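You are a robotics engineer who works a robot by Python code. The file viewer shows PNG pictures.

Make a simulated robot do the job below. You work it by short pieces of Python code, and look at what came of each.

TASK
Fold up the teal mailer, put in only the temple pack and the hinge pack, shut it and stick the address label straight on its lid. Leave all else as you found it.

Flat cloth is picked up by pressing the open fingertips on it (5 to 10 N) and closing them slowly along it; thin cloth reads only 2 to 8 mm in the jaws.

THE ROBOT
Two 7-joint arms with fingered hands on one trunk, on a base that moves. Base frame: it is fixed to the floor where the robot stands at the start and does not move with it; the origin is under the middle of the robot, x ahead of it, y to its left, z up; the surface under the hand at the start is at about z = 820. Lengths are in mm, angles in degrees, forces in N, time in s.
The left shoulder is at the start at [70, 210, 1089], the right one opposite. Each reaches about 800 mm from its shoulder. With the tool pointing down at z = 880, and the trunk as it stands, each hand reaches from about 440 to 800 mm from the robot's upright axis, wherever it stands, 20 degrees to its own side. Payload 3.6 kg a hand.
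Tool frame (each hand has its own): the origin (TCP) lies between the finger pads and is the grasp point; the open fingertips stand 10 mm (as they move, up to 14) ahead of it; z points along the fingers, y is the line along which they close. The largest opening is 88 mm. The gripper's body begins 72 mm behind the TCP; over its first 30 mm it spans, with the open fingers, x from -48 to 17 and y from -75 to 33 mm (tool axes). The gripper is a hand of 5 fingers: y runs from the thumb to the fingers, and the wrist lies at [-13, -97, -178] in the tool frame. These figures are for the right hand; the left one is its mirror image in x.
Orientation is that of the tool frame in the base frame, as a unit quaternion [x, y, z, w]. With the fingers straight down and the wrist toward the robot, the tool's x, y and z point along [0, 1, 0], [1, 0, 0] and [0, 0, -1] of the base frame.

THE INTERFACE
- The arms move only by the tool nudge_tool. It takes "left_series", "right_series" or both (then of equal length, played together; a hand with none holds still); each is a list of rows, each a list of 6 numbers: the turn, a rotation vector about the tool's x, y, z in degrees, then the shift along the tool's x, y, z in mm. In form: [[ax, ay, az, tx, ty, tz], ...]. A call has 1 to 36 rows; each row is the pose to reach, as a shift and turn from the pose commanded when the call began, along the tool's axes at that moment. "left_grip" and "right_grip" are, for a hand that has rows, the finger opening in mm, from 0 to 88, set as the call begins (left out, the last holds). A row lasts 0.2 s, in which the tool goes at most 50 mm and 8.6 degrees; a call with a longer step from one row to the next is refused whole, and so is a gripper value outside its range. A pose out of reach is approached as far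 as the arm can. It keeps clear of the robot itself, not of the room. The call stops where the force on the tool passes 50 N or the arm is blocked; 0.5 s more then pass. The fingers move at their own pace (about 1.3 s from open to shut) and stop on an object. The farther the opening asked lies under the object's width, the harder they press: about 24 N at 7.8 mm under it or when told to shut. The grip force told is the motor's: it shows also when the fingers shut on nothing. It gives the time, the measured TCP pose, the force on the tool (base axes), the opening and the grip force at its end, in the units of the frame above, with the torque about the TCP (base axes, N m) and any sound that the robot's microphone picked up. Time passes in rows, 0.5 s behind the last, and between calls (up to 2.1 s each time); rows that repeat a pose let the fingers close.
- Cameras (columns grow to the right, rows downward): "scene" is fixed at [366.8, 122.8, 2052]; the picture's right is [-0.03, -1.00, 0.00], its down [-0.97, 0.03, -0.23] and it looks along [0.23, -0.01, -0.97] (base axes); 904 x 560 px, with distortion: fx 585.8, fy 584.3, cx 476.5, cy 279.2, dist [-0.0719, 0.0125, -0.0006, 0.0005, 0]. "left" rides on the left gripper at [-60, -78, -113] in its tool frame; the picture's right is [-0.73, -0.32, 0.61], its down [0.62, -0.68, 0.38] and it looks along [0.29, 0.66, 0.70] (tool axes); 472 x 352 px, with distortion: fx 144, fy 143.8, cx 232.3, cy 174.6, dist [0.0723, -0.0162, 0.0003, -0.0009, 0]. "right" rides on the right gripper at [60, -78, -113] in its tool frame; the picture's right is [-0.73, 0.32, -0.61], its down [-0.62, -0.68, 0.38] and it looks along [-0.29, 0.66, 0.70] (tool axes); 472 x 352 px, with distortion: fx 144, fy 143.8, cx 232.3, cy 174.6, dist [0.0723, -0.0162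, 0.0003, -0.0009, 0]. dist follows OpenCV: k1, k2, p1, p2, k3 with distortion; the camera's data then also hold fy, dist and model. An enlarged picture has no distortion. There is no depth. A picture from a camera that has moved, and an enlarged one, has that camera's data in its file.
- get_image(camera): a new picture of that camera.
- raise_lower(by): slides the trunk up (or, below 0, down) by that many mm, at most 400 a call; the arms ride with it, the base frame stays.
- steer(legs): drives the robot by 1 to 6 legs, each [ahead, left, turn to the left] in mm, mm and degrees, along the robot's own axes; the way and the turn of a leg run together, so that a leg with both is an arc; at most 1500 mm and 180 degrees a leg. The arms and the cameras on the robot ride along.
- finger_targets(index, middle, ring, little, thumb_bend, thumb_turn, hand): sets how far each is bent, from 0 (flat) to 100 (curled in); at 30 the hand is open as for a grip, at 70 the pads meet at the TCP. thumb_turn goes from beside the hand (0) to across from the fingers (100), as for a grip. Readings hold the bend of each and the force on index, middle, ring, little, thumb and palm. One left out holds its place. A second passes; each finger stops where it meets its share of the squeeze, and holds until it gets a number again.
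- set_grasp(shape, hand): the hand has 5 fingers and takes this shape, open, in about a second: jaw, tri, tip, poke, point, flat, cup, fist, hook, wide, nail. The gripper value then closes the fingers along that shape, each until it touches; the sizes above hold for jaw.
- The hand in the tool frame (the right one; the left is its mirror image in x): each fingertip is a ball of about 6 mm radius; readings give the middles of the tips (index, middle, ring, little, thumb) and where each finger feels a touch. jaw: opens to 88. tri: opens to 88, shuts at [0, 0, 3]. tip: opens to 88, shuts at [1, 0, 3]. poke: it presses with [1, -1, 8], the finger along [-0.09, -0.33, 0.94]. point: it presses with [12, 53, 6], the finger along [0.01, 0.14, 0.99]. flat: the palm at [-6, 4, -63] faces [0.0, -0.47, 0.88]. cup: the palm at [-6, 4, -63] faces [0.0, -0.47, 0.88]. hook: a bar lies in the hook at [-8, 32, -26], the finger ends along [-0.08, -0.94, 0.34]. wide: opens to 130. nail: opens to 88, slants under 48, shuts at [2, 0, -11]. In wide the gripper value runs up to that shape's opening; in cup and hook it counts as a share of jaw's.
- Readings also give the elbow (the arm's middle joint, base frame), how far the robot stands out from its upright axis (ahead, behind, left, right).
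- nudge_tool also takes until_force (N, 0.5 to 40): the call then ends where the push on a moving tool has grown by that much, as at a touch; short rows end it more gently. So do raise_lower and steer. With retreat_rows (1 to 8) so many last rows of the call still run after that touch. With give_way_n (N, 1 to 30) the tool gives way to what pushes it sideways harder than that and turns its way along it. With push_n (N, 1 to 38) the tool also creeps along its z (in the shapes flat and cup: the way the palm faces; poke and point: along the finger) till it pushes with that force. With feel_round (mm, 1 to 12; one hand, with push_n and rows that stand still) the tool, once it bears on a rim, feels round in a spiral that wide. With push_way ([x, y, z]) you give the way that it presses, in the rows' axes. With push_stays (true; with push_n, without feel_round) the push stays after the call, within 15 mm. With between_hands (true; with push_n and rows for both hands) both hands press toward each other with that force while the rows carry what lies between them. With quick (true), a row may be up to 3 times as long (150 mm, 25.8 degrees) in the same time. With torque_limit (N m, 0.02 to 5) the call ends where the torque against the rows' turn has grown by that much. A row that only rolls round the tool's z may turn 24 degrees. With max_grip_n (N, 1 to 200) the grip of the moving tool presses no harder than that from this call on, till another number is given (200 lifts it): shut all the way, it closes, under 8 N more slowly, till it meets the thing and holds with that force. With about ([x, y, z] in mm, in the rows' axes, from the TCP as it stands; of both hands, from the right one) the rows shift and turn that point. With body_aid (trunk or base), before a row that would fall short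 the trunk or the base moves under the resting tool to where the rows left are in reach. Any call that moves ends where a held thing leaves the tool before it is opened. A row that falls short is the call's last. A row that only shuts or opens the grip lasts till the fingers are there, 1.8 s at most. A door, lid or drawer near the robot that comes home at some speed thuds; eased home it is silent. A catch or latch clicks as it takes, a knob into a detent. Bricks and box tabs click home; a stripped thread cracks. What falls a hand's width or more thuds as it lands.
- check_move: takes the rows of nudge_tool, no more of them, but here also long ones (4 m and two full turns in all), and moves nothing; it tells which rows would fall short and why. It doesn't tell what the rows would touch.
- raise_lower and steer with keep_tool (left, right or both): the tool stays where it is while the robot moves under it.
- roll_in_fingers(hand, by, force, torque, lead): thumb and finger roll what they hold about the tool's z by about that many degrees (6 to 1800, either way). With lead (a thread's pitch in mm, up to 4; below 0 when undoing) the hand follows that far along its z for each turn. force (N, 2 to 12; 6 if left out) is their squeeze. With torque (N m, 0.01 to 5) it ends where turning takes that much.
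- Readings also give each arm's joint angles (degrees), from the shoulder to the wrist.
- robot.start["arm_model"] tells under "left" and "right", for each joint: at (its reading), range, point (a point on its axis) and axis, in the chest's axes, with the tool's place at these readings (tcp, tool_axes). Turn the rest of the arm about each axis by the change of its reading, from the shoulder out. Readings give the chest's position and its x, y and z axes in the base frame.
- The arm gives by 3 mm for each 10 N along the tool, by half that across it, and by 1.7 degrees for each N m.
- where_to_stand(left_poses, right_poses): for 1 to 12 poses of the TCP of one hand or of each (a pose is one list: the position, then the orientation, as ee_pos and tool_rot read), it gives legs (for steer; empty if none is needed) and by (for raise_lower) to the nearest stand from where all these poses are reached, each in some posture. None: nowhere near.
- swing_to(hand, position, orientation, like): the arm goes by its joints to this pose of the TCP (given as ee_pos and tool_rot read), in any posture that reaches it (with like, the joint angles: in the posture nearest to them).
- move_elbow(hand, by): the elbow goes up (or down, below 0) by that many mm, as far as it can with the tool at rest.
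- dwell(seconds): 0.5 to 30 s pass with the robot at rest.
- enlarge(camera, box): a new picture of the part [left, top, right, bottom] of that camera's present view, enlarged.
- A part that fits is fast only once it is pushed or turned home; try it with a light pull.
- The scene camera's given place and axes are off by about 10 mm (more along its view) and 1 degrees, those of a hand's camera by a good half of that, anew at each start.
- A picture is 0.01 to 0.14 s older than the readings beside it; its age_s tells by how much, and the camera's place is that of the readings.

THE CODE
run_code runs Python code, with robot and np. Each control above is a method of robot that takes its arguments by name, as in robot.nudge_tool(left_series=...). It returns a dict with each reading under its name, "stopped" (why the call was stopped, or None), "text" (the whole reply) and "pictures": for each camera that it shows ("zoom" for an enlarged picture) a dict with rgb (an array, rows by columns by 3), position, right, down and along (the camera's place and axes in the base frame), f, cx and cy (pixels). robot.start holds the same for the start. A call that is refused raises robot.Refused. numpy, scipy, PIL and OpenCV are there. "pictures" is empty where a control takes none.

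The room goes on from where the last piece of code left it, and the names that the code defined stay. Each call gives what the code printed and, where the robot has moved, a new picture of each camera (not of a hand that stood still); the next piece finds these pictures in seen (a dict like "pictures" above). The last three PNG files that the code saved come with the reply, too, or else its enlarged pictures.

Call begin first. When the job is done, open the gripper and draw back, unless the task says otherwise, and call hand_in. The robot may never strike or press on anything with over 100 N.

Request:
begin()

```text
The code runs in /workdir/runs/start0.
time: 0.0
left_ee_pos: [472.2, 314.9, 1034.3]
left_tool_rot: [0.707, 0.707, -0.001, 0.0]
left_force: [-0.3, 0.3, -0.3]
left_moment: [0.01, 0.02, 0.03]
left_gripper_width: 87.6
left_finger_force: 0.0
left_shape: jaw
left_bend: [30.0, 30.0, 30.0, 30.0, 30.0, 97.0]
left_finger forces: [0.1, 0.0, 0.1, 0.0, 0.1, 0.0]
left_fingertips: [[-5.4, 48.9, 2.6], [9.9, 49.9, 2.6], [23.1, 49.6, 0.3], [36.3, 48.1, -16.5], [-0.2, -50.3, 0.5]]
left_joint angles: [105.1, 77.6, -81.9, 120.3, 79.1, -80.9, 43.3]
left_elbow: [159.5, 502.6, 1119.1]
right_ee_pos: [546.4, -170.8, 1088.7]
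right_tool_rot: [0.708, 0.707, 0.0, 0.0]
right_force: [-0.1, 0.2, -0.1]
right_moment: [-0.01, -0.01, 0.01]
right_gripper_width: 87.8
right_finger_force: 0.1
right_shape: jaw
right_bend: [30.0, 30.0, 30.0, 30.0, 30.0, 97.0]
right_finger forces: [0.0, 0.0, 0.0, 0.0, 0.0, 0.0]
right_fingertips: [[4.7, 49.0, 1.9], [-8.3, 50.0, 3.0], [-23.2, 49.6, 0.4], [-36.1, 47.9, -15.7], [0.4, -50.0, 1.1]]
right_joint angles: [119.3, 46.1, -95.1, 103.1, 82.2, -80.9, 58.0]
right_elbow: [273.4, -409.0, 1202.0]
trunk travel left (down, up): [-625.0, 315.0]
robot x, y, heading: [0.0, -1.2, -0.0]
stands out: [610.0, 267.0, 571.0, 477.0]
chest position: [3.6, 0.4, 1089.6]
chest axes: [[1.0, 0.0, -0.0025], [0.0, 1.0, -0.0006], [0.0025, 0.0006, 1.0]]
at 0 s; pictures: scene, right, left
```

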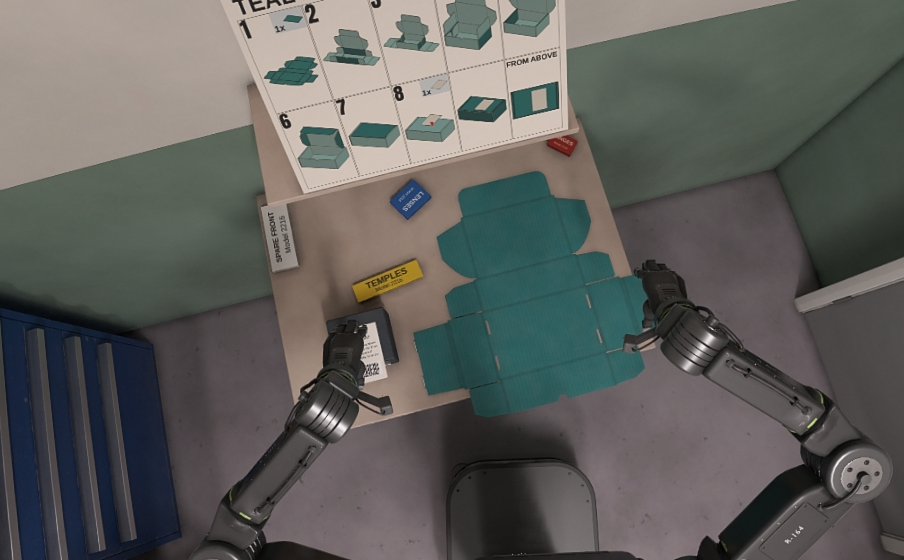

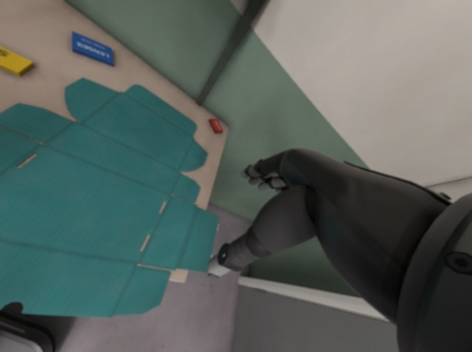

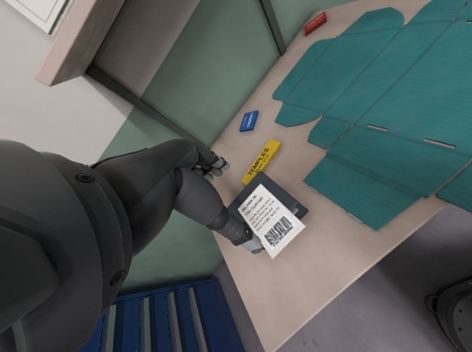

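```python
from PIL import Image
import cv2, json
def save(p,name): Image.fromarray(p['rgb']).save(name)
print(robot.start.keys())
print({k:v for k,v in robot.start['pictures']['scene'].items() if k!='rgb'})
r=robot.enlarge(camera='scene',box=[220,0,420,120]); save(r['pictures']['zoom'],'a.png')
r=robot.enlarge(camera='scene',box=[390,0,590,120]); save(r['pictures']['zoom'],'b.png')
r=robot.enlarge(camera='scene',box=[260,70,580,200]); save(r['pictures']['zoom'],'c.png')
print({k:v for k,v in r['pictures']['zoom'].items() if k!='rgb'}, r['pictures']['zoom']['rgb'].shape)
print(robot.start['arm_model'])
```

```text
dict_keys(['stopped', 'text', 'time', 'left_ee_pos', 'left_tool_rot', 'left_force', 'left_moment', 'left_gripper_width', 'left_finger_force', 'left_shape', 'left_bend', 'left_finger forces', 'left_fingertips', 'left_joint angles', 'left_elbow', 'right_ee_pos', 'right_tool_rot', 'right_force', 'right_moment', 'right_gripper_width', 'right_finger_force', 'right_shape', 'right_bend', 'right_finger forces', 'right_fingertips', 'right_joint angles', 'right_elbow', 'trunk travel left (down, up)', 'robot x, y, heading', 'stands out', 'chest position', 'chest axes', 'pictures', 'arm_model'])
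{'position': array([ 366.8,  122.8, 2052. ]), 'right': array([-0.0307, -0.9995,  0.    ]), 'down': array([-0.9726,  0.0298, -0.2304]), 'along': array([ 0.2303, -0.0071, -0.9731]), 'f': 585.8, 'cx': 476.5, 'cy': 279.2, 'fy': 584.3, 'dist': array([-0.0719,  0.0125, -0.0006,  0.0005,  0.    ]), 'model': 'radial', 'age_s': 0.069}
{'position': array([ 366.8,  122.8, 2052. ]), 'right': array([-0.0307, -0.9995,  0.    ]), 'down': array([-0.9726,  0.0298, -0.2304]), 'along': array([ 0.2303, -0.0071, -0.9731]), 'f': 1628.3, 'cx': 613.3, 'cy': 689.5, 'age_s': 0.069} (564, 904, 3)
{'left': {'at': [105.11, 77.57, -81.88, 120.32, 79.14, -80.89, 43.29], 'range': [[-66.0, 170.0], [-23.0, 147.0], [-147.0, 147.0], [2.0, 144.0], [-164.0, 164.0], [-81.0, 81.0], [-172.0, 172.0]], 'point': [[67.3, 141.8, 0.4], [67.3, 209.7, 0.4], [86.4, 299.6, 5.7], [157.1, 503.0, 29.3], [237.7, 461.3, 65.2], [370.1, 327.3, 126.3], [403.3, 327.3, 82.5]], 'axis': [[0.0, -1.0, -0.0006], [-0.2631, -0.0005, 0.9648], [-0.2077, -0.9765, -0.0572], [0.3935, -0.0299, -0.9188], [-0.6682, 0.6771, -0.3082], [-0.5459, -0.7277, -0.4152], [-0.6049, -0.0006, 0.7963]], 'slides': [False, False, False, False, False, False, False], 'tcp': [467.6, 314.8, -51.2], 'tool_axes': [[-0.0002, 1.0, 0.0006], [1.0, 0.0002, 0.0039], [0.0039, 0.0006, -1.0]]}, 'right': {'at': [119.31, 46.05, -95.08, 103.12, 82.21, -80.91, 58.0], 'range': [[-66.0, 170.0], [-23.0, 147.0], [-147.0, 147.0], [2.0, 144.0], [-164.0, 164.0], [-81.0, 81.0], [-172.0, 172.0]], 'point': [[67.3, -143.0, 0.2], [67.3, -210.9, 0.2], [122.9, -277.2, 31.6], [272.1, -411.7, 112.8], [341.5, -349.6, 142.1], [443.2, -183.9, 180.0], [476.5, -184.0, 136.2]], 'axis': [[0.0, -1.0, -0.0006], [0.4917, 0.0005, -0.8708], [0.6043, -0.7202, 0.3408], [-0.4342, 0.061, 0.8988], [0.5135, 0.8365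, 0.1913], [0.6744, -0.5312, 0.5128], [0.605, -0.0005, -0.7962]], 'slides': [False, False, False, False, False, False, False], 'tcp': [540.8, -171.4, 2.5], 'tool_axes': [[0.0015, 1.0, 0.0006], [1.0, -0.0015, 0.004], [0.004, 0.0006, -1.0]]}}
at 0 s; pictures: a.png, b.png, c.png
```

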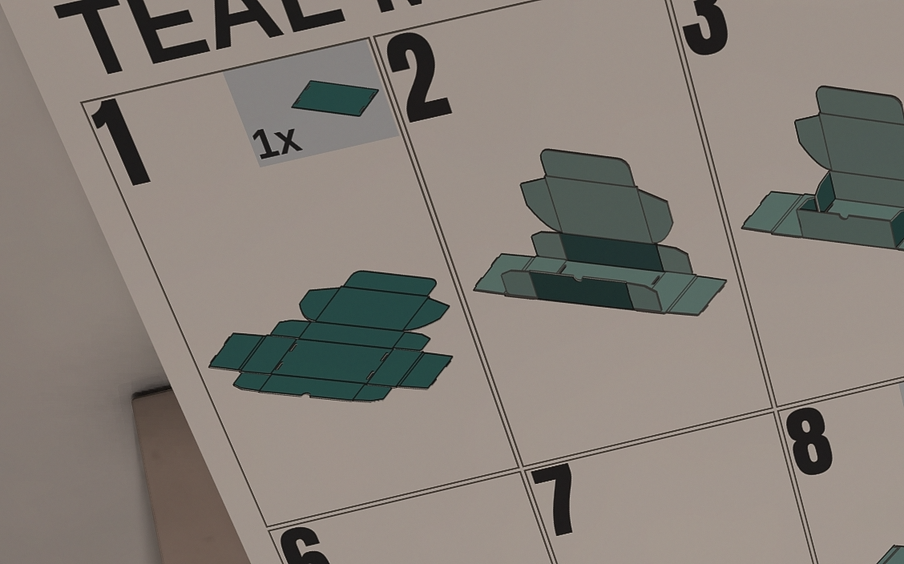

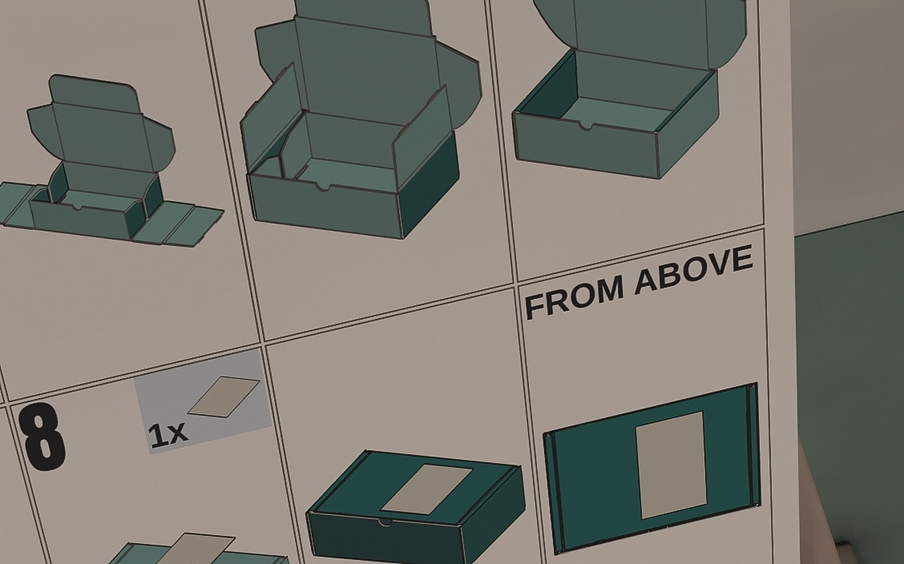

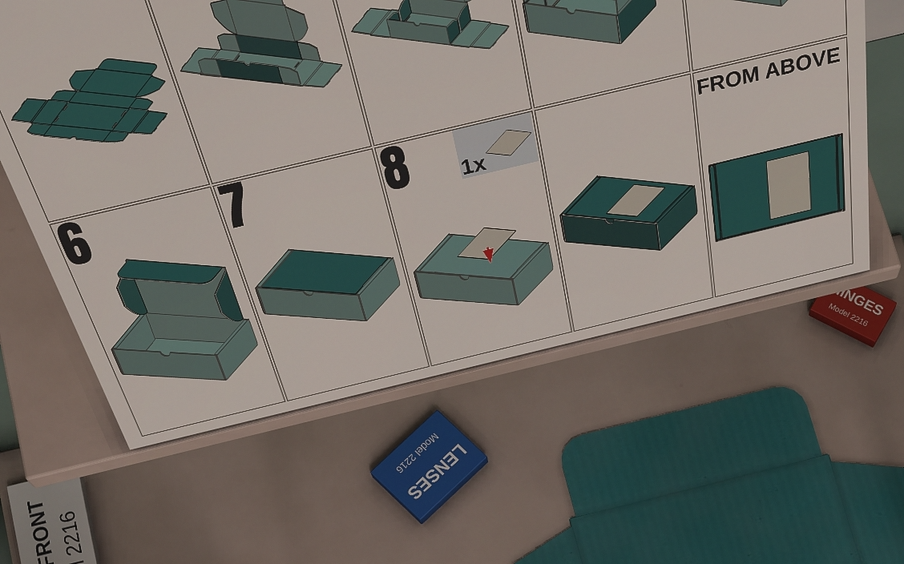

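```python
r=robot.enlarge(camera='scene',box=[370,150,690,430]); save(r['pictures']['zoom'],'a.png'); Z1=r['pictures']['zoom']
r=robot.enlarge(camera='scene',box=[250,170,450,430]); save(r['pictures']['zoom'],'b.png'); Z2=r['pictures']['zoom']
r=robot.enlarge(camera='scene',box=[285,100,435,180]); save(r['pictures']['zoom'],'c.png')
for z in (Z1,Z2): print({k:v for k,v in z.items() if k!='rgb'}, z['rgb'].shape)
```

```text
{'position': array([ 366.8,  122.8, 2052. ]), 'right': array([-0.0307, -0.9995,  0.    ]), 'down': array([-0.9726,  0.0298, -0.2304]), 'along': array([ 0.2303, -0.0071, -0.9731]), 'f': 1162.0, 'cx': 343.6, 'cy': 259.9, 'age_s': 0.069} (564, 904, 3)
{'position': array([ 366.8,  122.8, 2052. ]), 'right': array([-0.0307, -0.9995,  0.    ]), 'down': array([-0.9726,  0.0298, -0.2304]), 'along': array([ 0.2303, -0.0071, -0.9731]), 'f': 1248.9, 'cx': 725.6, 'cy': 236.3, 'age_s': 0.069} (564, 904, 3)
at 0 s; pictures: a.png, b.png, c.png
```

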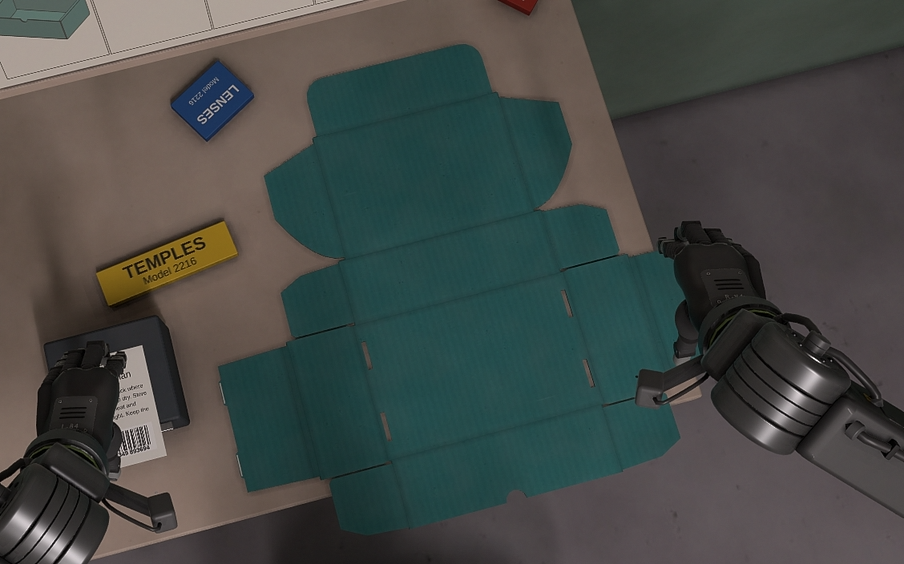

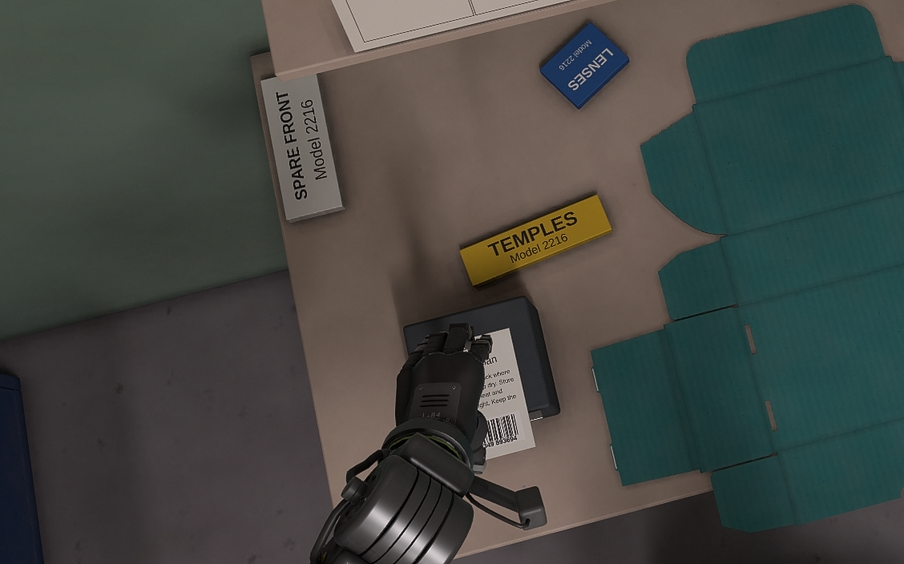

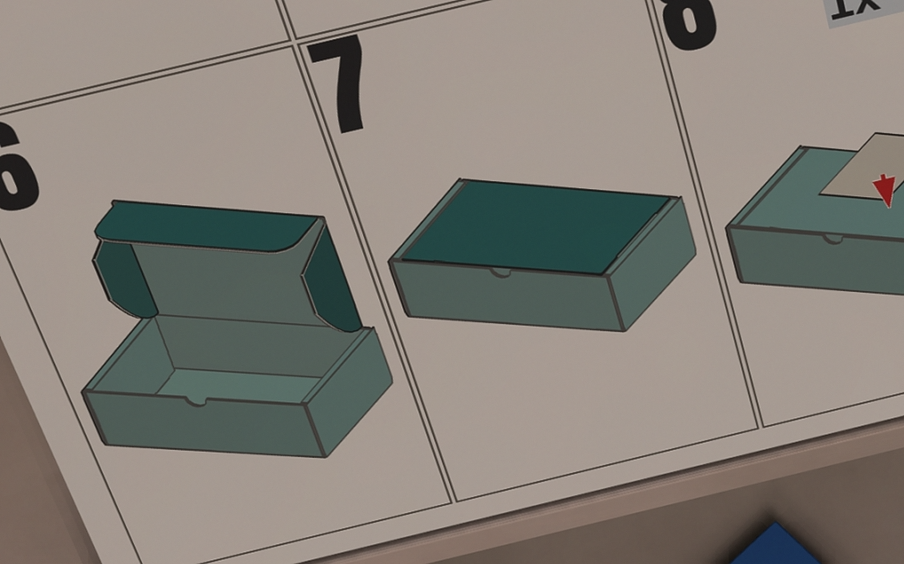

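```python
from scipy.spatial.transform import Rotation as Rot
np.set_printoptions(precision=1,suppress=True,linewidth=160)
def ray(p,u,v):
    fy=p.get('fy',p['f'])
    if 'dist' in p and p['dist'] is not None:
        K=np.array([[p['f'],0,p['cx']],[0,fy,p['cy']],[0,0,1]])
        x,y=cv2.undistortPointsIter(np.array([[[u,v]]],float),K,np.array(p['dist']),None,None,(3,100,1e-9))[0,0]
    else: x,y=(u-p['cx'])/p['f'],(v-p['cy'])/fy
    d=np.array(p['along'])+x*np.array(p['right'])+y*np.array(p['down'])
    return np.array(p['position'],float),d/np.linalg.norm(d)
def onz(p,u,v,z):
    o,d=ray(p,u,v); return o+d*(z-o[2])/d[2]
def proj(p,X):
    X=np.atleast_2d(np.array(X,float))-p['position']
    x=X@p['right']/(X@p['along']); y=X@p['down']/(X@p['along'])
    if 'dist' in p and p['dist'] is not None:
        k1,k2,p1,p2,k3=p['dist']; r2=x*x+y*y; c=1+k1*r2+k2*r2*r2+k3*r2**3
        x,y=x*c+2*p1*x*y+p2*(r2+2*x*x), y*c+p1*(r2+2*y*y)+2*p2*x*y
    return np.stack([p['cx']+p['f']*x,p['cy']+p.get('fy',p['f'])*y],1)
pts=dict(BL=(356,323),BR=(561,270),FR=(604,405),FL=(389,463),BWL=(343,260),BWR=(546,209),LL=(314,139),LR=(497,93),
 SL_b=(289,343),SL_f=(321,479),SL_be=(219,366),SL_fe=(248,491),FWL=(406,524),FWR=(622,472),T1=(310,78),T2=(475,42),
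 tab1=(0,98),tabR=(572,0),tabR2=(700,398),tabF=(100,562))
for k,(u,v) in pts.items(): print(k,onz(Z1,u,v,822))
P={k:onz(Z1,u,v,822) for k,(u,v) in pts.items()}
for a,b in [('BL','BR'),('FL','FR'),('BL','FL'),('BR','FR'),('BL','BWL'),('BWL','LL'),('LL','LR'),('BL','SL_b'),('SL_b','SL_be'),('FL','FWL')]:
    d=P[b]-P[a]; print(a,b,round(np.linalg.norm(d),1),round(np.degrees(np.arctan2(d[1],d[0])),1))
r=robot.enlarge(camera='scene',box=[400,290,560,420]); save(r['pictures']['zoom'],'a.png')
r=robot.enlarge(camera='scene',box=[420,160,620,300]); save(r['pictures']['zoom'],'b.png')
r=robot.enlarge(camera='left',box=[190,130,350,290]); save(r['pictures']['zoom'],'c.png')
```

```text
BL [587.9 102.6 822. ]
BR [ 639.4 -121.7  822. ]
FR [ 492.  -156.3  822. ]
FL [438.5  73.1 822. ]
BWL [657.8 114.5 822. ]
BWR [ 708.5 -110.3  822. ]
LL [797.4 142.6 822. ]
LR [845.6 -64.7 822. ]
SL_b [568.4 175.  822. ]
SL_f [424.3 144.5 822. ]
SL_be [545.9 250.  822. ]
SL_fe [414.4 220.6 822. ]
FWL [375.9  58.  822. ]
FWR [ 421.8 -169.4  822. ]
T1 [870.1 145.3 822. ]
T2 [908.1 -43.5 822. ]
tab1 [856.8 494.4 822. ]
tabR [ 956.5 -157.8  822. ]
tabR2 [ 496.2 -258.5  822. ]
tabF [347.6 373.1 822. ]
BL BR 230.2 -77.1
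FL FR 235.6 -76.9
BL FL 152.2 -168.8
BR FR 151.4 -166.8
BL BWL 70.9 9.6
BWL LL 142.4 11.4
LL LR 212.9 -76.9
BL SL_b 74.9 105.1
SL_b SL_be 78.3 106.7
FL FWL 64.4 -166.5
at 0 s; pictures: a.png, b.png, c.png
```

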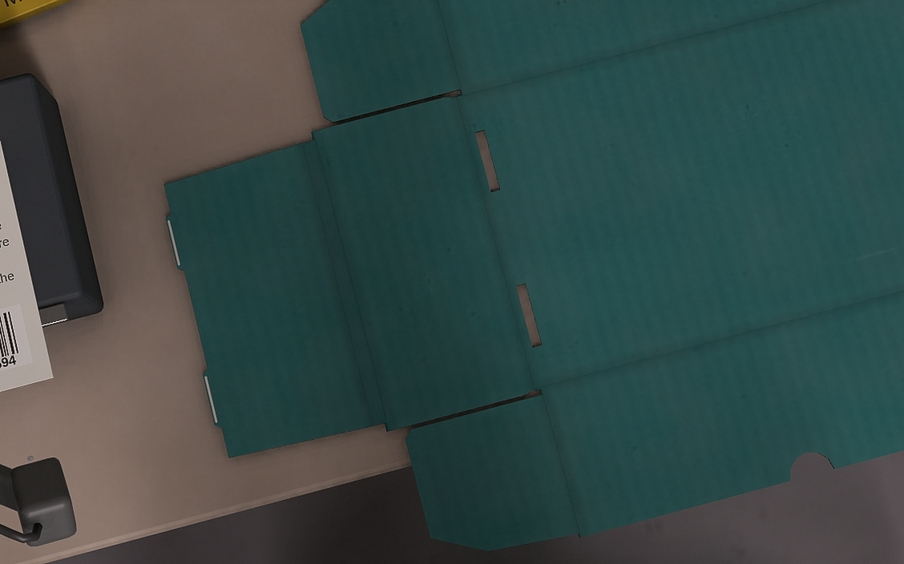

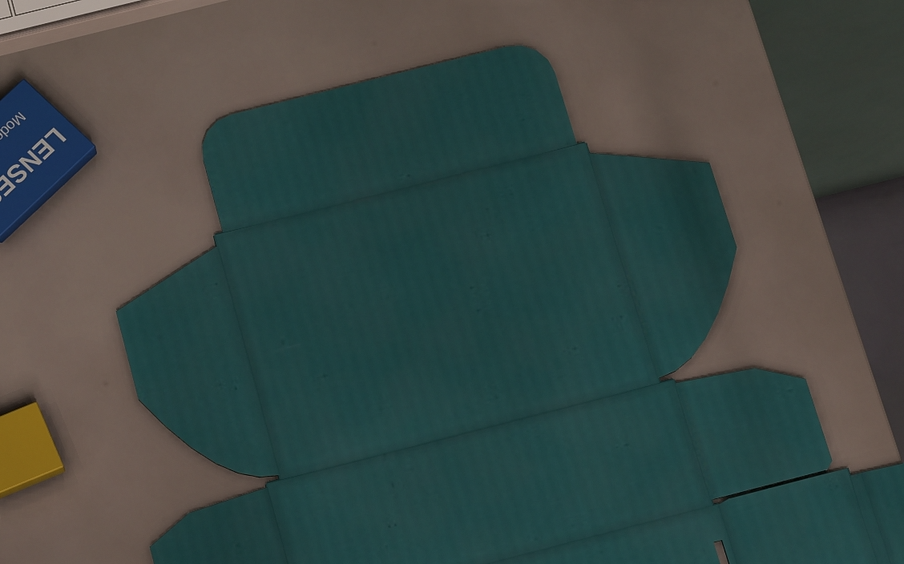

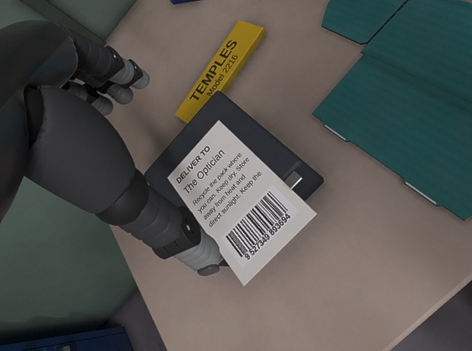

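```python
S=dict(robot.start)
def upd(r):
    for k,v in r.items():
        if k not in('pictures',): S[k]=v
    return r
def pose(h): return np.array(S[h+'_ee_pos'],float), Rot.from_quat(S[h+'_tool_rot']).as_matrix()
def rx(a): return Rot.from_euler('x',a,degrees=True).as_matrix()
def ry(a): return Rot.from_euler('y',a,degrees=True).as_matrix()
def rz(a): return Rot.from_euler('z',a,degrees=True).as_matrix()
DOWN=np.array([[0,1,0],[1,0,0],[0,0,-1]],float).T
def interp(p0,R0,p1,R1,step=30,astep=7):
    rv=Rot.from_matrix(R0.T@R1).as_rotvec()
    n=max(1,int(np.ceil(max(np.linalg.norm(p1-p0)/step,np.degrees(np.linalg.norm(rv))/astep)-1e-6)))
    return [(p0+(p1-p0)*i/n,R0@Rot.from_rotvec(rv*i/n).as_matrix()) for i in range(1,n+1)]
def mkrows(h,path):
    p0,R0=pose(h)
    return [list(map(float,np.r_[np.degrees(Rot.from_matrix(R0.T@R).as_rotvec()),R0.T@(np.array(p)-p0)])) for p,R in path]
def dense(h,way,step=30,astep=7):
    p,R=pose(h); out=[]
    for p1,R1 in way:
        R1=R if R1 is None else R1; p1=p if p1 is None else np.array(p1,float)
        out+=interp(p,R,p1,R1,step,astep); p,R=p1,R1
    return out
def brief(h):
    return f"{h}: pos {np.array(S[h+'_ee_pos'])} F {np.array(S[h+'_force'])} ff {S[h+'_finger forces']} w {S[h+'_gripper_width']} q {np.round(S[h+'_joint angles'])}"
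print(robot.check_move(left_series=mkrows('left',[(pose('left')[0]+[0,0,20],DOWN)]))['text'])
r=robot.enlarge(camera='left',box=[0,0,240,180]); save(r['pictures']['zoom'],'a.png')
r=robot.enlarge(camera='right',box=[0,0,300,330]); save(r['pictures']['zoom'],'b.png')
r=robot.enlarge(camera='scene',box=[520,90,640,190]); save(r['pictures']['zoom'],'c.png')
print(r['text'])
```

```text
every row is in reach
left fingertips at the last pose, as now bent (base frame): [[521.0, 310.0, 1054.0], [522.0, 324.0, 1053.0], [522.0, 338.0, 1056.0], [520.0, 351.0, 1072.0], [422.0, 315.0, 1055.0]]
5.51 times; it has an f, cx and cy of its own
at 0 s; pictures: scene, a.png, b.png, c.png
```

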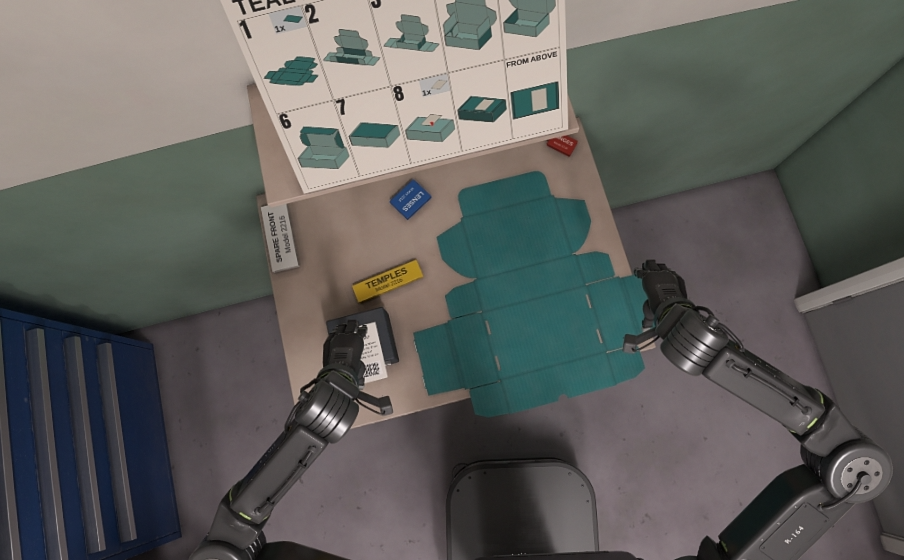

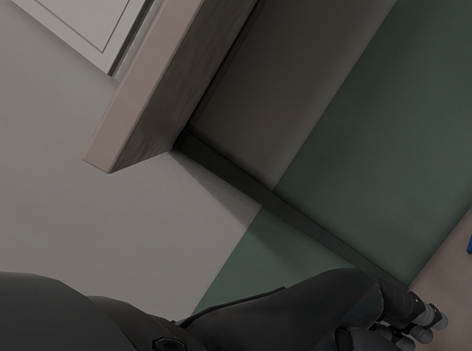

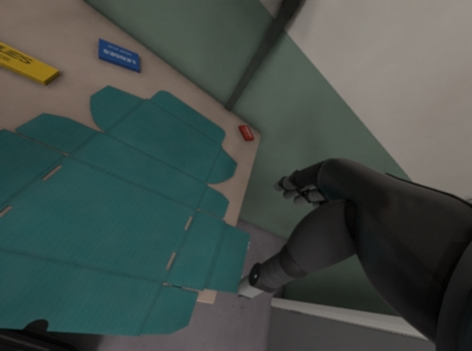

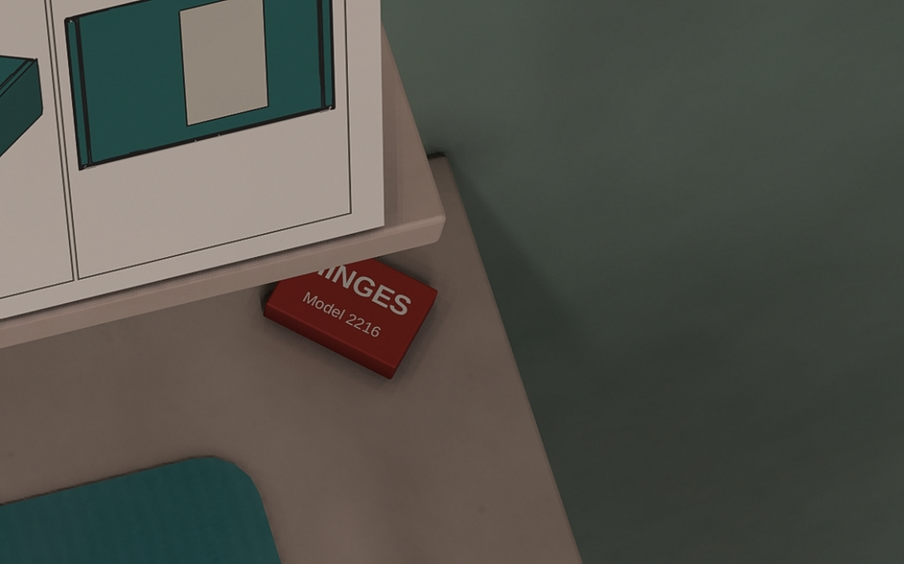

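```python
def tri(*rays):
    A=np.zeros((3,3));b=np.zeros(3)
    for o,d in rays:
        M=np.eye(3)-np.outer(d,d);A+=M;b+=M@o
    X=np.linalg.solve(A,b)
    return X,[round(float(np.linalg.norm(np.cross(X-o,d))),1) for o,d in rays]
P0=robot.start['pictures']
print('shelf top corner',tri(ray(P0['left'],36,78),ray(Z2,277,74)))
print('shelf bottom corner',tri(ray(P0['left'],50,86),ray(Z2,282,79)))
print('hinges',tri(ray(P0['left'],316,21),ray(P0['right'],216,125),ray(P0['scene'],563,144)))
print('lenses',tri(ray(P0['left'],248,121),ray(P0['right'],93,48),ray(P0['scene'],410,198)))
print('label corner',tri(ray(P0['left'],273,258),ray(Z2,457,464)),tri(ray(P0['left'],303,224),ray(Z2,535,448)))
print('slot',tri(ray(P0['left'],377,129),ray(P0['right'],27,162),ray(Z1,366,354)))
AM=robot.start['arm_model']
def chest():
    return np.array(S['chest position'],float),np.array(S['chest axes'],float).T
def fk(h,q,ch=None):
    m=AM[h];c,C=ch or chest()
    R=np.eye(3);t=np.zeros(3);pts=[];axs=[]
    for i in range(7):
        p=np.array(m['point'][i]);a=np.array(m['axis'][i]);a=a/np.linalg.norm(a)
        pts.append(c+C@(R@p+t));axs.append(C@R@a)
        Ri=Rot.from_rotvec(a*np.radians(q[i]-m['at'][i])).as_matrix()
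        t=R@(p-Ri@p)+t;R=R@Ri
    return c+C@(R@np.array(m['tcp'])+t),C@R@np.array(m['tool_axes']).T,np.array(pts),np.array(axs)
for h in('left','right'):
    p,R,pts,axs=fk(h,S[h+'_joint angles']);print(p,pose(h)[0]);print((pts-p)@R); print(np.round(axs@R,2).tolist())
```

```text
shelf top corner (array([ 696.4,  427.9, 1212.5]), [5.2, 5.2])
shelf bottom corner (array([ 697.2,  428.7, 1200.2]), [5.1, 5.1])
hinges (array([ 967.2, -101. ,  832.2]), [2.1, 7.3, 8.4])
lenses (array([849.9, 250.9, 823.5]), [4.8, 3.9, 5.8])
label corner (array([438. , 366. , 886.9]), [3.2, 3.2]) (array([442.2, 283.5, 962.2]), [1.3, 1.3])
slot (array([553.2,  87.3, 809.5]), [5.4, 8.5, 6.1])
[ 471.1  315.6 1036.9] [ 472.2  314.9 1034.3]
[[-172.8 -400.4  -53.4]
 [-104.9 -400.3  -53.3]
 [ -15.  -381.1  -58.5]
 [ 188.4 -310.1  -81.6]
 [ 146.6 -229.4 -117.2]
 [  12.6  -96.8 -177.9]
 [  12.6  -63.8 -133.9]]
[[-1.0, -0.0, -0.0], [0.0, -0.26, -0.97], [-0.98, -0.21, 0.06], [-0.03, 0.39, 0.92], [0.68, -0.67, 0.31], [-0.73, -0.55, 0.41], [-0.0, -0.6, -0.8]]
[ 544.6 -171.5 1090.7] [ 546.4 -170.8 1088.7]
[[  27.6 -473.7    0.4]
 [ -40.3 -473.6    0.3]
 [-106.5 -417.7  -30.9]
 [-240.6 -267.9 -111.6]
 [-178.4 -198.5 -140.5]
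 [ -12.5  -96.9 -177.9]
 [ -12.6  -63.7 -134. ]]
[[-1.0, 0.0, -0.0], [0.0, 0.49, 0.87], [-0.72, 0.61, -0.34], [0.06, -0.43, -0.9], [0.84, 0.51, -0.19], [-0.53, 0.68, -0.51], [-0.0, 0.6, 0.8]]
at 0 s; pictures: none, as the robot has not moved
```

```python
r=upd(robot.steer(legs=[[-22,-153,0],[0,0,13]]))
print(r['text'])
```

```text
time: 2.4
left_ee_pos: [368.4, 259.4, 1034.9]
left_tool_rot: [0.623, 0.783, -0.001, 0.0]
left_force: [-0.8, -0.2, 0.6]
left_moment: [0.06, 0.02, -0.02]
left_gripper_width: 87.6
left_finger_force: 0.0
left_shape: jaw
left_bend: [30.0, 30.0, 30.0, 30.0, 30.0, 97.0]
left_finger forces: [0.0, 0.0, 0.1, 0.0, 0.0, 0.0]
left_fingertips: [[-5.4, 48.9, 2.6], [9.9, 49.9, 2.6], [23.1, 49.6, 0.3], [36.3, 48.1, -16.5], [-0.2, -50.3, 0.5]]
left_joint angles: [105.1, 77.6, -81.9, 120.3, 79.2, -80.9, 43.3]
left_elbow: [20.5, 373.7, 1119.3]
right_ee_pos: [549.5, -198.0, 1088.8]
right_tool_rot: [0.624, 0.782, 0.0, -0.001]
right_force: [-0.3, -0.1, -0.2]
right_moment: [-0.01, 0.01, 0.0]
right_gripper_width: 87.8
right_finger_force: 0.1
right_shape: jaw
right_bend: [30.0, 30.0, 30.0, 30.0, 30.0, 97.0]
right_finger forces: [0.1, 0.1, 0.0, 0.0, 0.0, 0.0]
right_fingertips: [[4.7, 49.0, 1.9], [-8.3, 50.0, 3.0], [-23.2, 49.6, 0.4], [-36.1, 47.9, -15.7], [0.4, -50.0, 1.1]]
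right_joint angles: [119.3, 46.0, -95.1, 103.0, 82.2, -81.0, 57.9]
right_elbow: [337.9, -489.7, 1200.8]
trunk travel left (down, up): [-625.0, 315.0]
robot x, y, heading: [-22.9, -153.6, 13.0]
stands out: [610.0, 267.0, 571.0, 478.0]
chest position: [-18.6, -152.9, 1088.2]
chest axes: [[0.9745, 0.2242, -0.0025], [-0.2242, 0.9745, 0.0001], [0.0025, 0.0004, 1.0]]
at 2 s; pictures: scene, right, left
```

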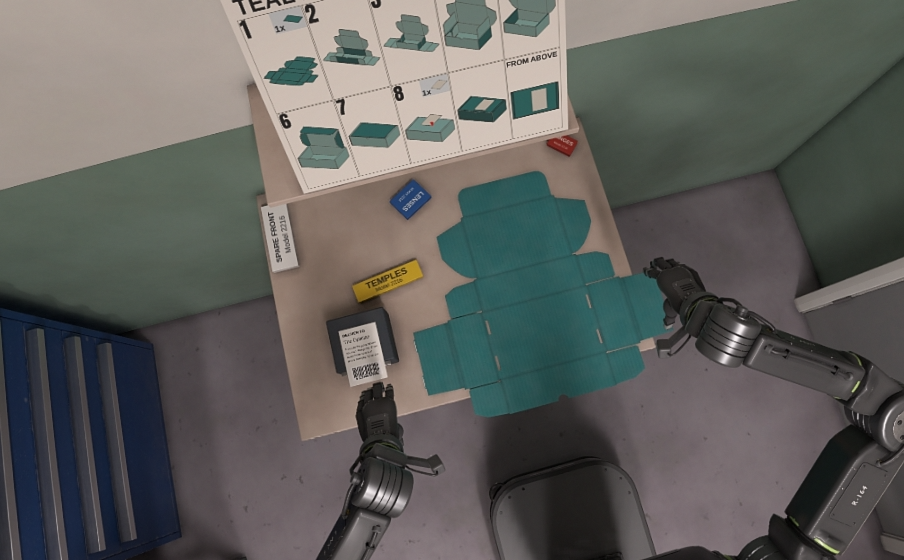

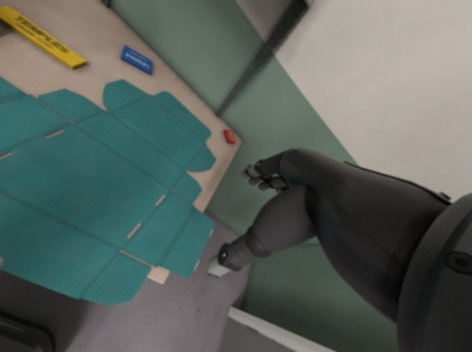

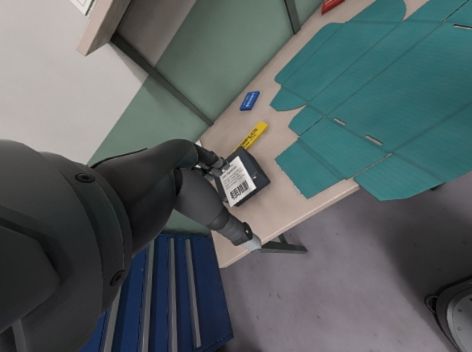

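```python
SC0=seen['scene']
r=robot.enlarge(camera='scene',box=[400,160,680,425]); Z3=r['pictures']['zoom']; save(Z3,'a.png')
FT={}
for sh in ['poke','point','flat','nail','tip','hook','fist','jaw']:
    r=upd(robot.set_grasp(shape=sh,hand='right')); FT[sh]=(r['right_bend'],r['right_fingertips']); print(sh,FT[sh],r['right_gripper_width'])
FB=[]
for b in [0,15,30,45,60,70,85,100]:
    r=upd(robot.finger_targets(hand='right',index=b,middle=b,ring=b,little=b,thumb_bend=0,thumb_turn=0)); FB.append((r['right_bend'],r['right_fingertips'])); print(FB[-1])
upd(robot.finger_targets(hand='right',index=0,middle=0,ring=0,little=0))
for tt in [0,50,100]:
  for b in [0,30,70,100]:
    r=upd(robot.finger_targets(hand='right',thumb_bend=b,thumb_turn=tt)); print(r['right_bend'][4:],r['right_fingertips'][4])
upd(robot.set_grasp(shape='jaw',hand='right'))
```

```text
poke ([70.0, 92.0, 92.0, 91.0, 100.0, 91.0], [[1.2, 2.3, 1.7], [-6.2, -2.8, -38.2], [-22.1, -6.0, -40.3], [-31.7, -7.3, -45.4], [11.7, 1.0, -32.7]]) 0.0
point ([28.0, 96.0, 96.0, 95.0, 99.0, 58.0], [[11.3, 53.8, -0.8], [-7.9, -6.1, -42.9], [-21.4, -9.4, -48.8], [-30.8, -8.9, -50.5], [17.0, 27.5, -22.7]]) 0.0
flat ([1.0, 4.0, 9.0, 17.0, 33.0, 7.0], [[10.1, 80.0, -18.6], [-10.5, 85.4, -11.3], [-27.4, 74.5, -11.9], [-47.7, 54.6, -21.4], [35.0, 46.7, -39.6]]) 80.4
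nail ([32.0, 90.0, 93.0, 91.0, 33.0, 88.0], [[0.2, 48.8, 0.8], [-8.4, -2.8, -34.5], [-20.4, -6.5, -43.3], [-30.8, -6.9, -45.3], [9.3, -43.2, 2.2]]) 76.6
tip ([32.0, 93.0, 95.0, 96.0, 34.0, 98.0], [[0.2, 48.8, 0.8], [-7.8, -2.5, -40.2], [-21.3, -6.7, -45.8], [-31.7, -7.1, -51.0], [0.1, -50.4, 1.1]]) 75.2
hook ([58.0, 51.0, 53.0, 60.0, 74.0, 14.0], [[6.5, 28.4, -12.7], [-9.5, 32.3, -7.6], [-23.3, 30.2, -11.4], [-40.1, 23.0, -23.0], [40.5, 41.9, -35.5]]) 40.0
fist ([97.0, 96.0, 97.0, 95.0, 0.0, 32.0], [[6.6, -2.6, -45.1], [-7.9, -5.7, -43.5], [-20.6, -7.9, -48.4], [-31.8, -9.5, -49.9], [25.5, 27.9, -18.8]]) 0.0
jaw ([33.0, 37.0, 37.0, 46.0, 32.0, 95.0], [[5.0, 45.3, 3.0], [-8.7, 41.8, 3.5], [-22.5, 42.3, 2.6], [-36.2, 36.0, -11.6], [3.1, -45.6, 3.1]]) 79.6
([0.0, 1.0, 0.0, 0.0, 10.0, 26.0], [[10.7, 81.4, -20.7], [-9.9, 89.2, -15.4], [-28.5, 81.8, -20.4], [-45.2, 65.3, -31.0], [79.6, -49.8, -46.9]])
([13.0, 15.0, 15.0, 14.0, 2.0, 0.0], [[7.7, 68.0, -7.6], [-9.0, 70.9, -3.8], [-25.1, 66.6, -6.3], [-40.1, 55.9, -21.9], [90.0, -37.5, -75.1]])
([30.0, 29.0, 30.0, 29.0, 2.0, 0.0], [[4.4, 48.6, 2.1], [-9.2, 52.2, 4.3], [-22.6, 50.9, -0.7], [-37.0, 48.4, -16.2], [90.0, -37.5, -75.1]])
([37.0, 45.0, 44.0, 45.0, 2.0, 0.0], [[5.1, 42.6, 3.7], [-9.2, 34.3, 3.8], [-22.5, 35.2, -0.1], [-35.6, 35.3, -11.1], [90.0, -37.5, -75.1]])
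([60.0, 60.0, 60.0, 48.0, 2.0, 0.0], [[5.4, 16.8, 3.2], [-8.9, 17.3, 3.2], [-22.7, 17.9, 1.2], [-38.5, 28.7, -9.2], [90.0, -37.5, -75.1]])
([69.0, 70.0, 70.0, 55.0, 2.0, 0.0], [[4.9, 5.6, 4.4], [-8.6, 6.2, 2.8], [-23.5, 5.2, -0.3], [-35.2, 21.0, -7.7], [90.0, -37.5, -75.1]])
([78.0, 82.0, 82.0, 70.0, 2.0, 0.0], [[4.0, -7.9, -7.3], [-8.4, -11.2, -16.1], [-21.4, -12.9, -19.9], [-34.4, 5.7, -9.3], [90.0, -37.5, -75.1]])
([87.0, 95.0, 95.0, 80.0, 1.0, 0.0], [[3.0, -14.5, -25.5], [-7.9, -11.5, -42.2], [-19.8, -15.2, -45.8], [-28.0, -12.9, -19.8], [90.0, -37.5, -75.1]])
[1.0, 0.0] [90.0, -37.5, -75.1]
[29.0, 1.0] [90.9, -24.8, -67.0]
[34.0, 17.0] [77.5, 11.3, -50.1]
[100.0, 18.0] [35.3, 34.3, -42.4]
[16.0, 44.0] [64.4, -57.6, -26.0]
[30.0, 50.0] [59.8, -46.6, -17.7]
[33.0, 48.0] [53.5, -13.6, -9.1]
[100.0, 27.0] [28.6, 30.8, -34.4]
[5.0, 44.0] [63.0, -59.1, -26.9]
[32.0, 96.0] [5.6, -50.8, 0.8]
[32.0, 100.0] [-0.9, -11.6, 4.4]
[79.0, 78.0] [5.2, 16.5, -5.9]
at 43 s; pictures: scene, right, a.png
```

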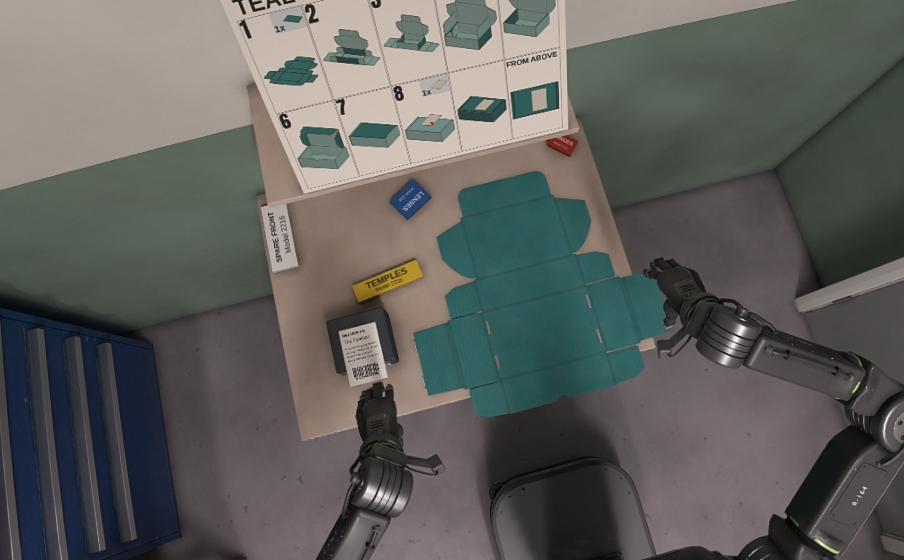

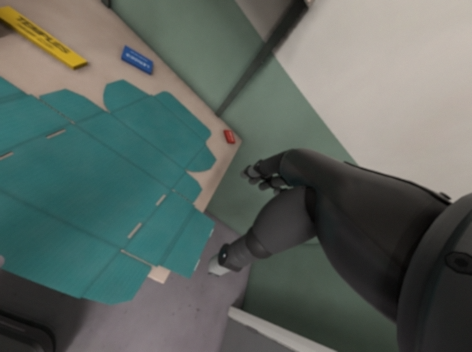

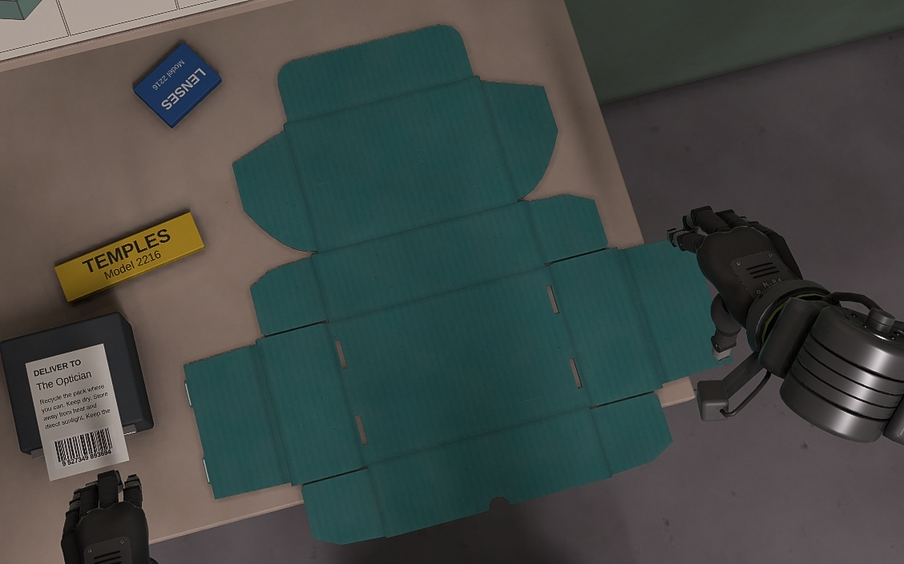

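```python
WR=rz(13.0); WO=np.array([465,-41.6,0.])
def W(u,v=None,z=None):
    a=np.array(u,float) if v is None else np.array([u,v,z],float)
    return a@WR.T+WO
def toW(p): return (np.array(p,float)-WO)@WR
def ori(yaw=0,pitch=0,roll=0):
    # yaw: heading of the hand (left +); pitch: + tilts tool z forward; roll about forward axis
    return WR@rz(yaw)@ry(-pitch)@rx(roll)@DOWN
def run(paths,**kw):
    paths={h:list(p) for h,p in paths.items()}
    n=max(len(p) for p in paths.values())
    for h,p in paths.items():
        if len(p)<n: paths[h]=p+[p[-1]]*(n-len(p))
    for i in range(0,n,36):
        args={h+'_series':mkrows(h,p[i:i+36]) for h,p in paths.items()}
        r=upd(robot.nudge_tool(**args,**kw))
        if r['stopped']: print('STOPPED:',r['stopped']); return r
    for h,p in paths.items():
        e=np.linalg.norm(pose(h)[0]-p[-1][0]); a=np.degrees(Rot.from_matrix(pose(h)[1].T@p[-1][1]).magnitude())
        if (e>5 or a>2.5) and 'push_n' not in kw: print(f'{h} off by {e:.1f} mm {a:.1f} deg;',extra(r))
    return r
def extra(r):
    return ' | '.join(l for l in r['text'].split('\n') if not l.startswith(('left_','right_','time:','trunk travel','robot x','stands out','chest ')))
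def go(h,*way,step=30,astep=7,**kw): return run({h:dense(h,way,step,astep)},**kw)
def chk(h,*way):
    t=robot.check_move(**{h+'_series':mkrows(h,way)})['text']; return '\n'.join(l for l in t.split('\n') if 'fingertips at' not in l)
def tips(h):
    p,R=pose(h); return toW(np.array(S[h+'_fingertips'])@R.T+p)
def st(h): print(f"{h}: W {toW(S[h+'_ee_pos'])} F {np.array(S[h+'_force'])@WR} ff {S[h+'_finger forces']} w {S[h+'_gripper_width']} q {np.round(S[h+'_joint angles']).astype(int)}")
st('left');st('right')
LP=[(W(30,200,1020),ori(-10,10)),(W(120,120,1000),ori(-40,15)),(W(60,130,950),ori(-20,25))]
RP=[(W(30,-200,1020),ori(10,10)),(W(120,-120,1000),ori(40,15)),(W(60,-130,950),ori(20,25))]
print(chk('left',*LP)); print(chk('right',*RP))
```

```text
left: W [ -26.3  315.5 1034.7] F [-0.8 -0.2  0.5] ff [0.1, 0.0, 0.1, 0.0, 0.0, 0.1] w 87.6 q [105  78 -82 120  79 -81  43]
right: W [  45.5 -170.8 1089.2] F [-0.4  0.1 -0.1] ff [0.0, 0.0, 0.0, 0.0, 0.0, 0.0] w 81.8 q [119  46 -95 103  82 -81  58]
every row is in reach
every row is in reach
at 43 s; pictures: scene
```

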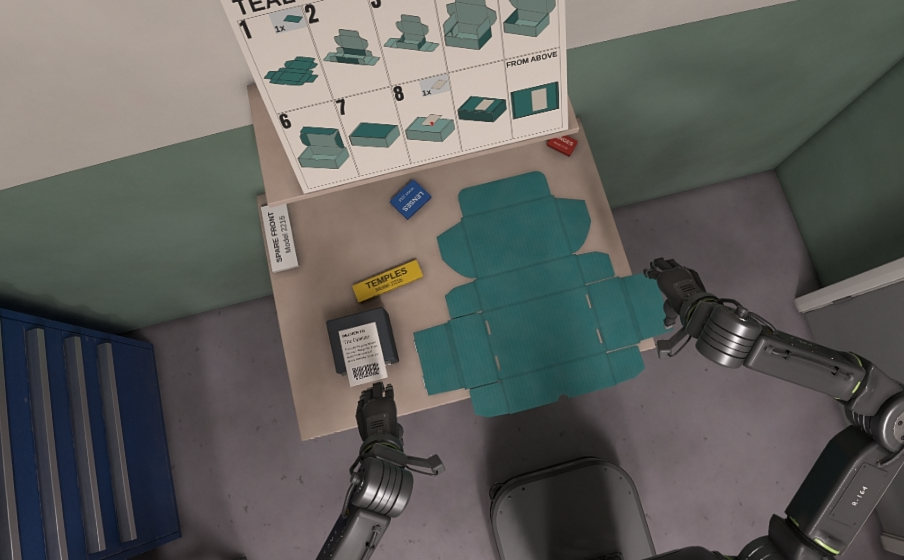

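```python
CAL=[]
def grab(cam,boxes=()):
    upd(robot.dwell(seconds=0.5))
    out=[robot.get_image(camera=cam)['pictures'][cam]]
    for b in boxes: out.append(robot.enlarge(camera=cam,box=b)['pictures']['zoom'])
    return out
LB=[[236,0,472,176],[236,130,472,306]]; RB=[[0,0,236,176],[0,130,236,306]]
CAL.append(('left',pose('left'),grab('left',LB))); CAL.append(('right',pose('right'),grab('right',RB)))
for w in LP:
    go('left',w); CAL.append(('left',pose('left'),grab('left',LB)))
go('left',(W(-20,220,1020),ori(-15,10)))
for w in RP:
    go('right',w); CAL.append(('right',pose('right'),grab('right',RB)))
go('right',(W(-20,-300,1020),ori(15,10)))
def mont(ims,cols,name):
    h=max(i.shape[0] for i in ims);w=max(i.shape[1] for i in ims);rows=(len(ims)+cols-1)//cols
    M=np.zeros((rows*h,cols*w,3),np.uint8)
    for k,i in enumerate(ims): M[k//cols*h:k//cols*h+i.shape[0],k%cols*w:k%cols*w+i.shape[1]]=i
    Image.fromarray(M).save(name)
mont([p['rgb'] for c in CAL if c[0]=='left' for p in c[2]],3,'a.png')
mont([p['rgb'] for c in CAL if c[0]=='right' for p in c[2]],3,'b.png')
r=robot.enlarge(camera='scene',box=[400,160,680,425]); Z4=r['pictures']['zoom']; save(Z4,'c.png')
```

```text
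at 61 s; pictures: scene, right, left, a.png, b.png, c.png
```

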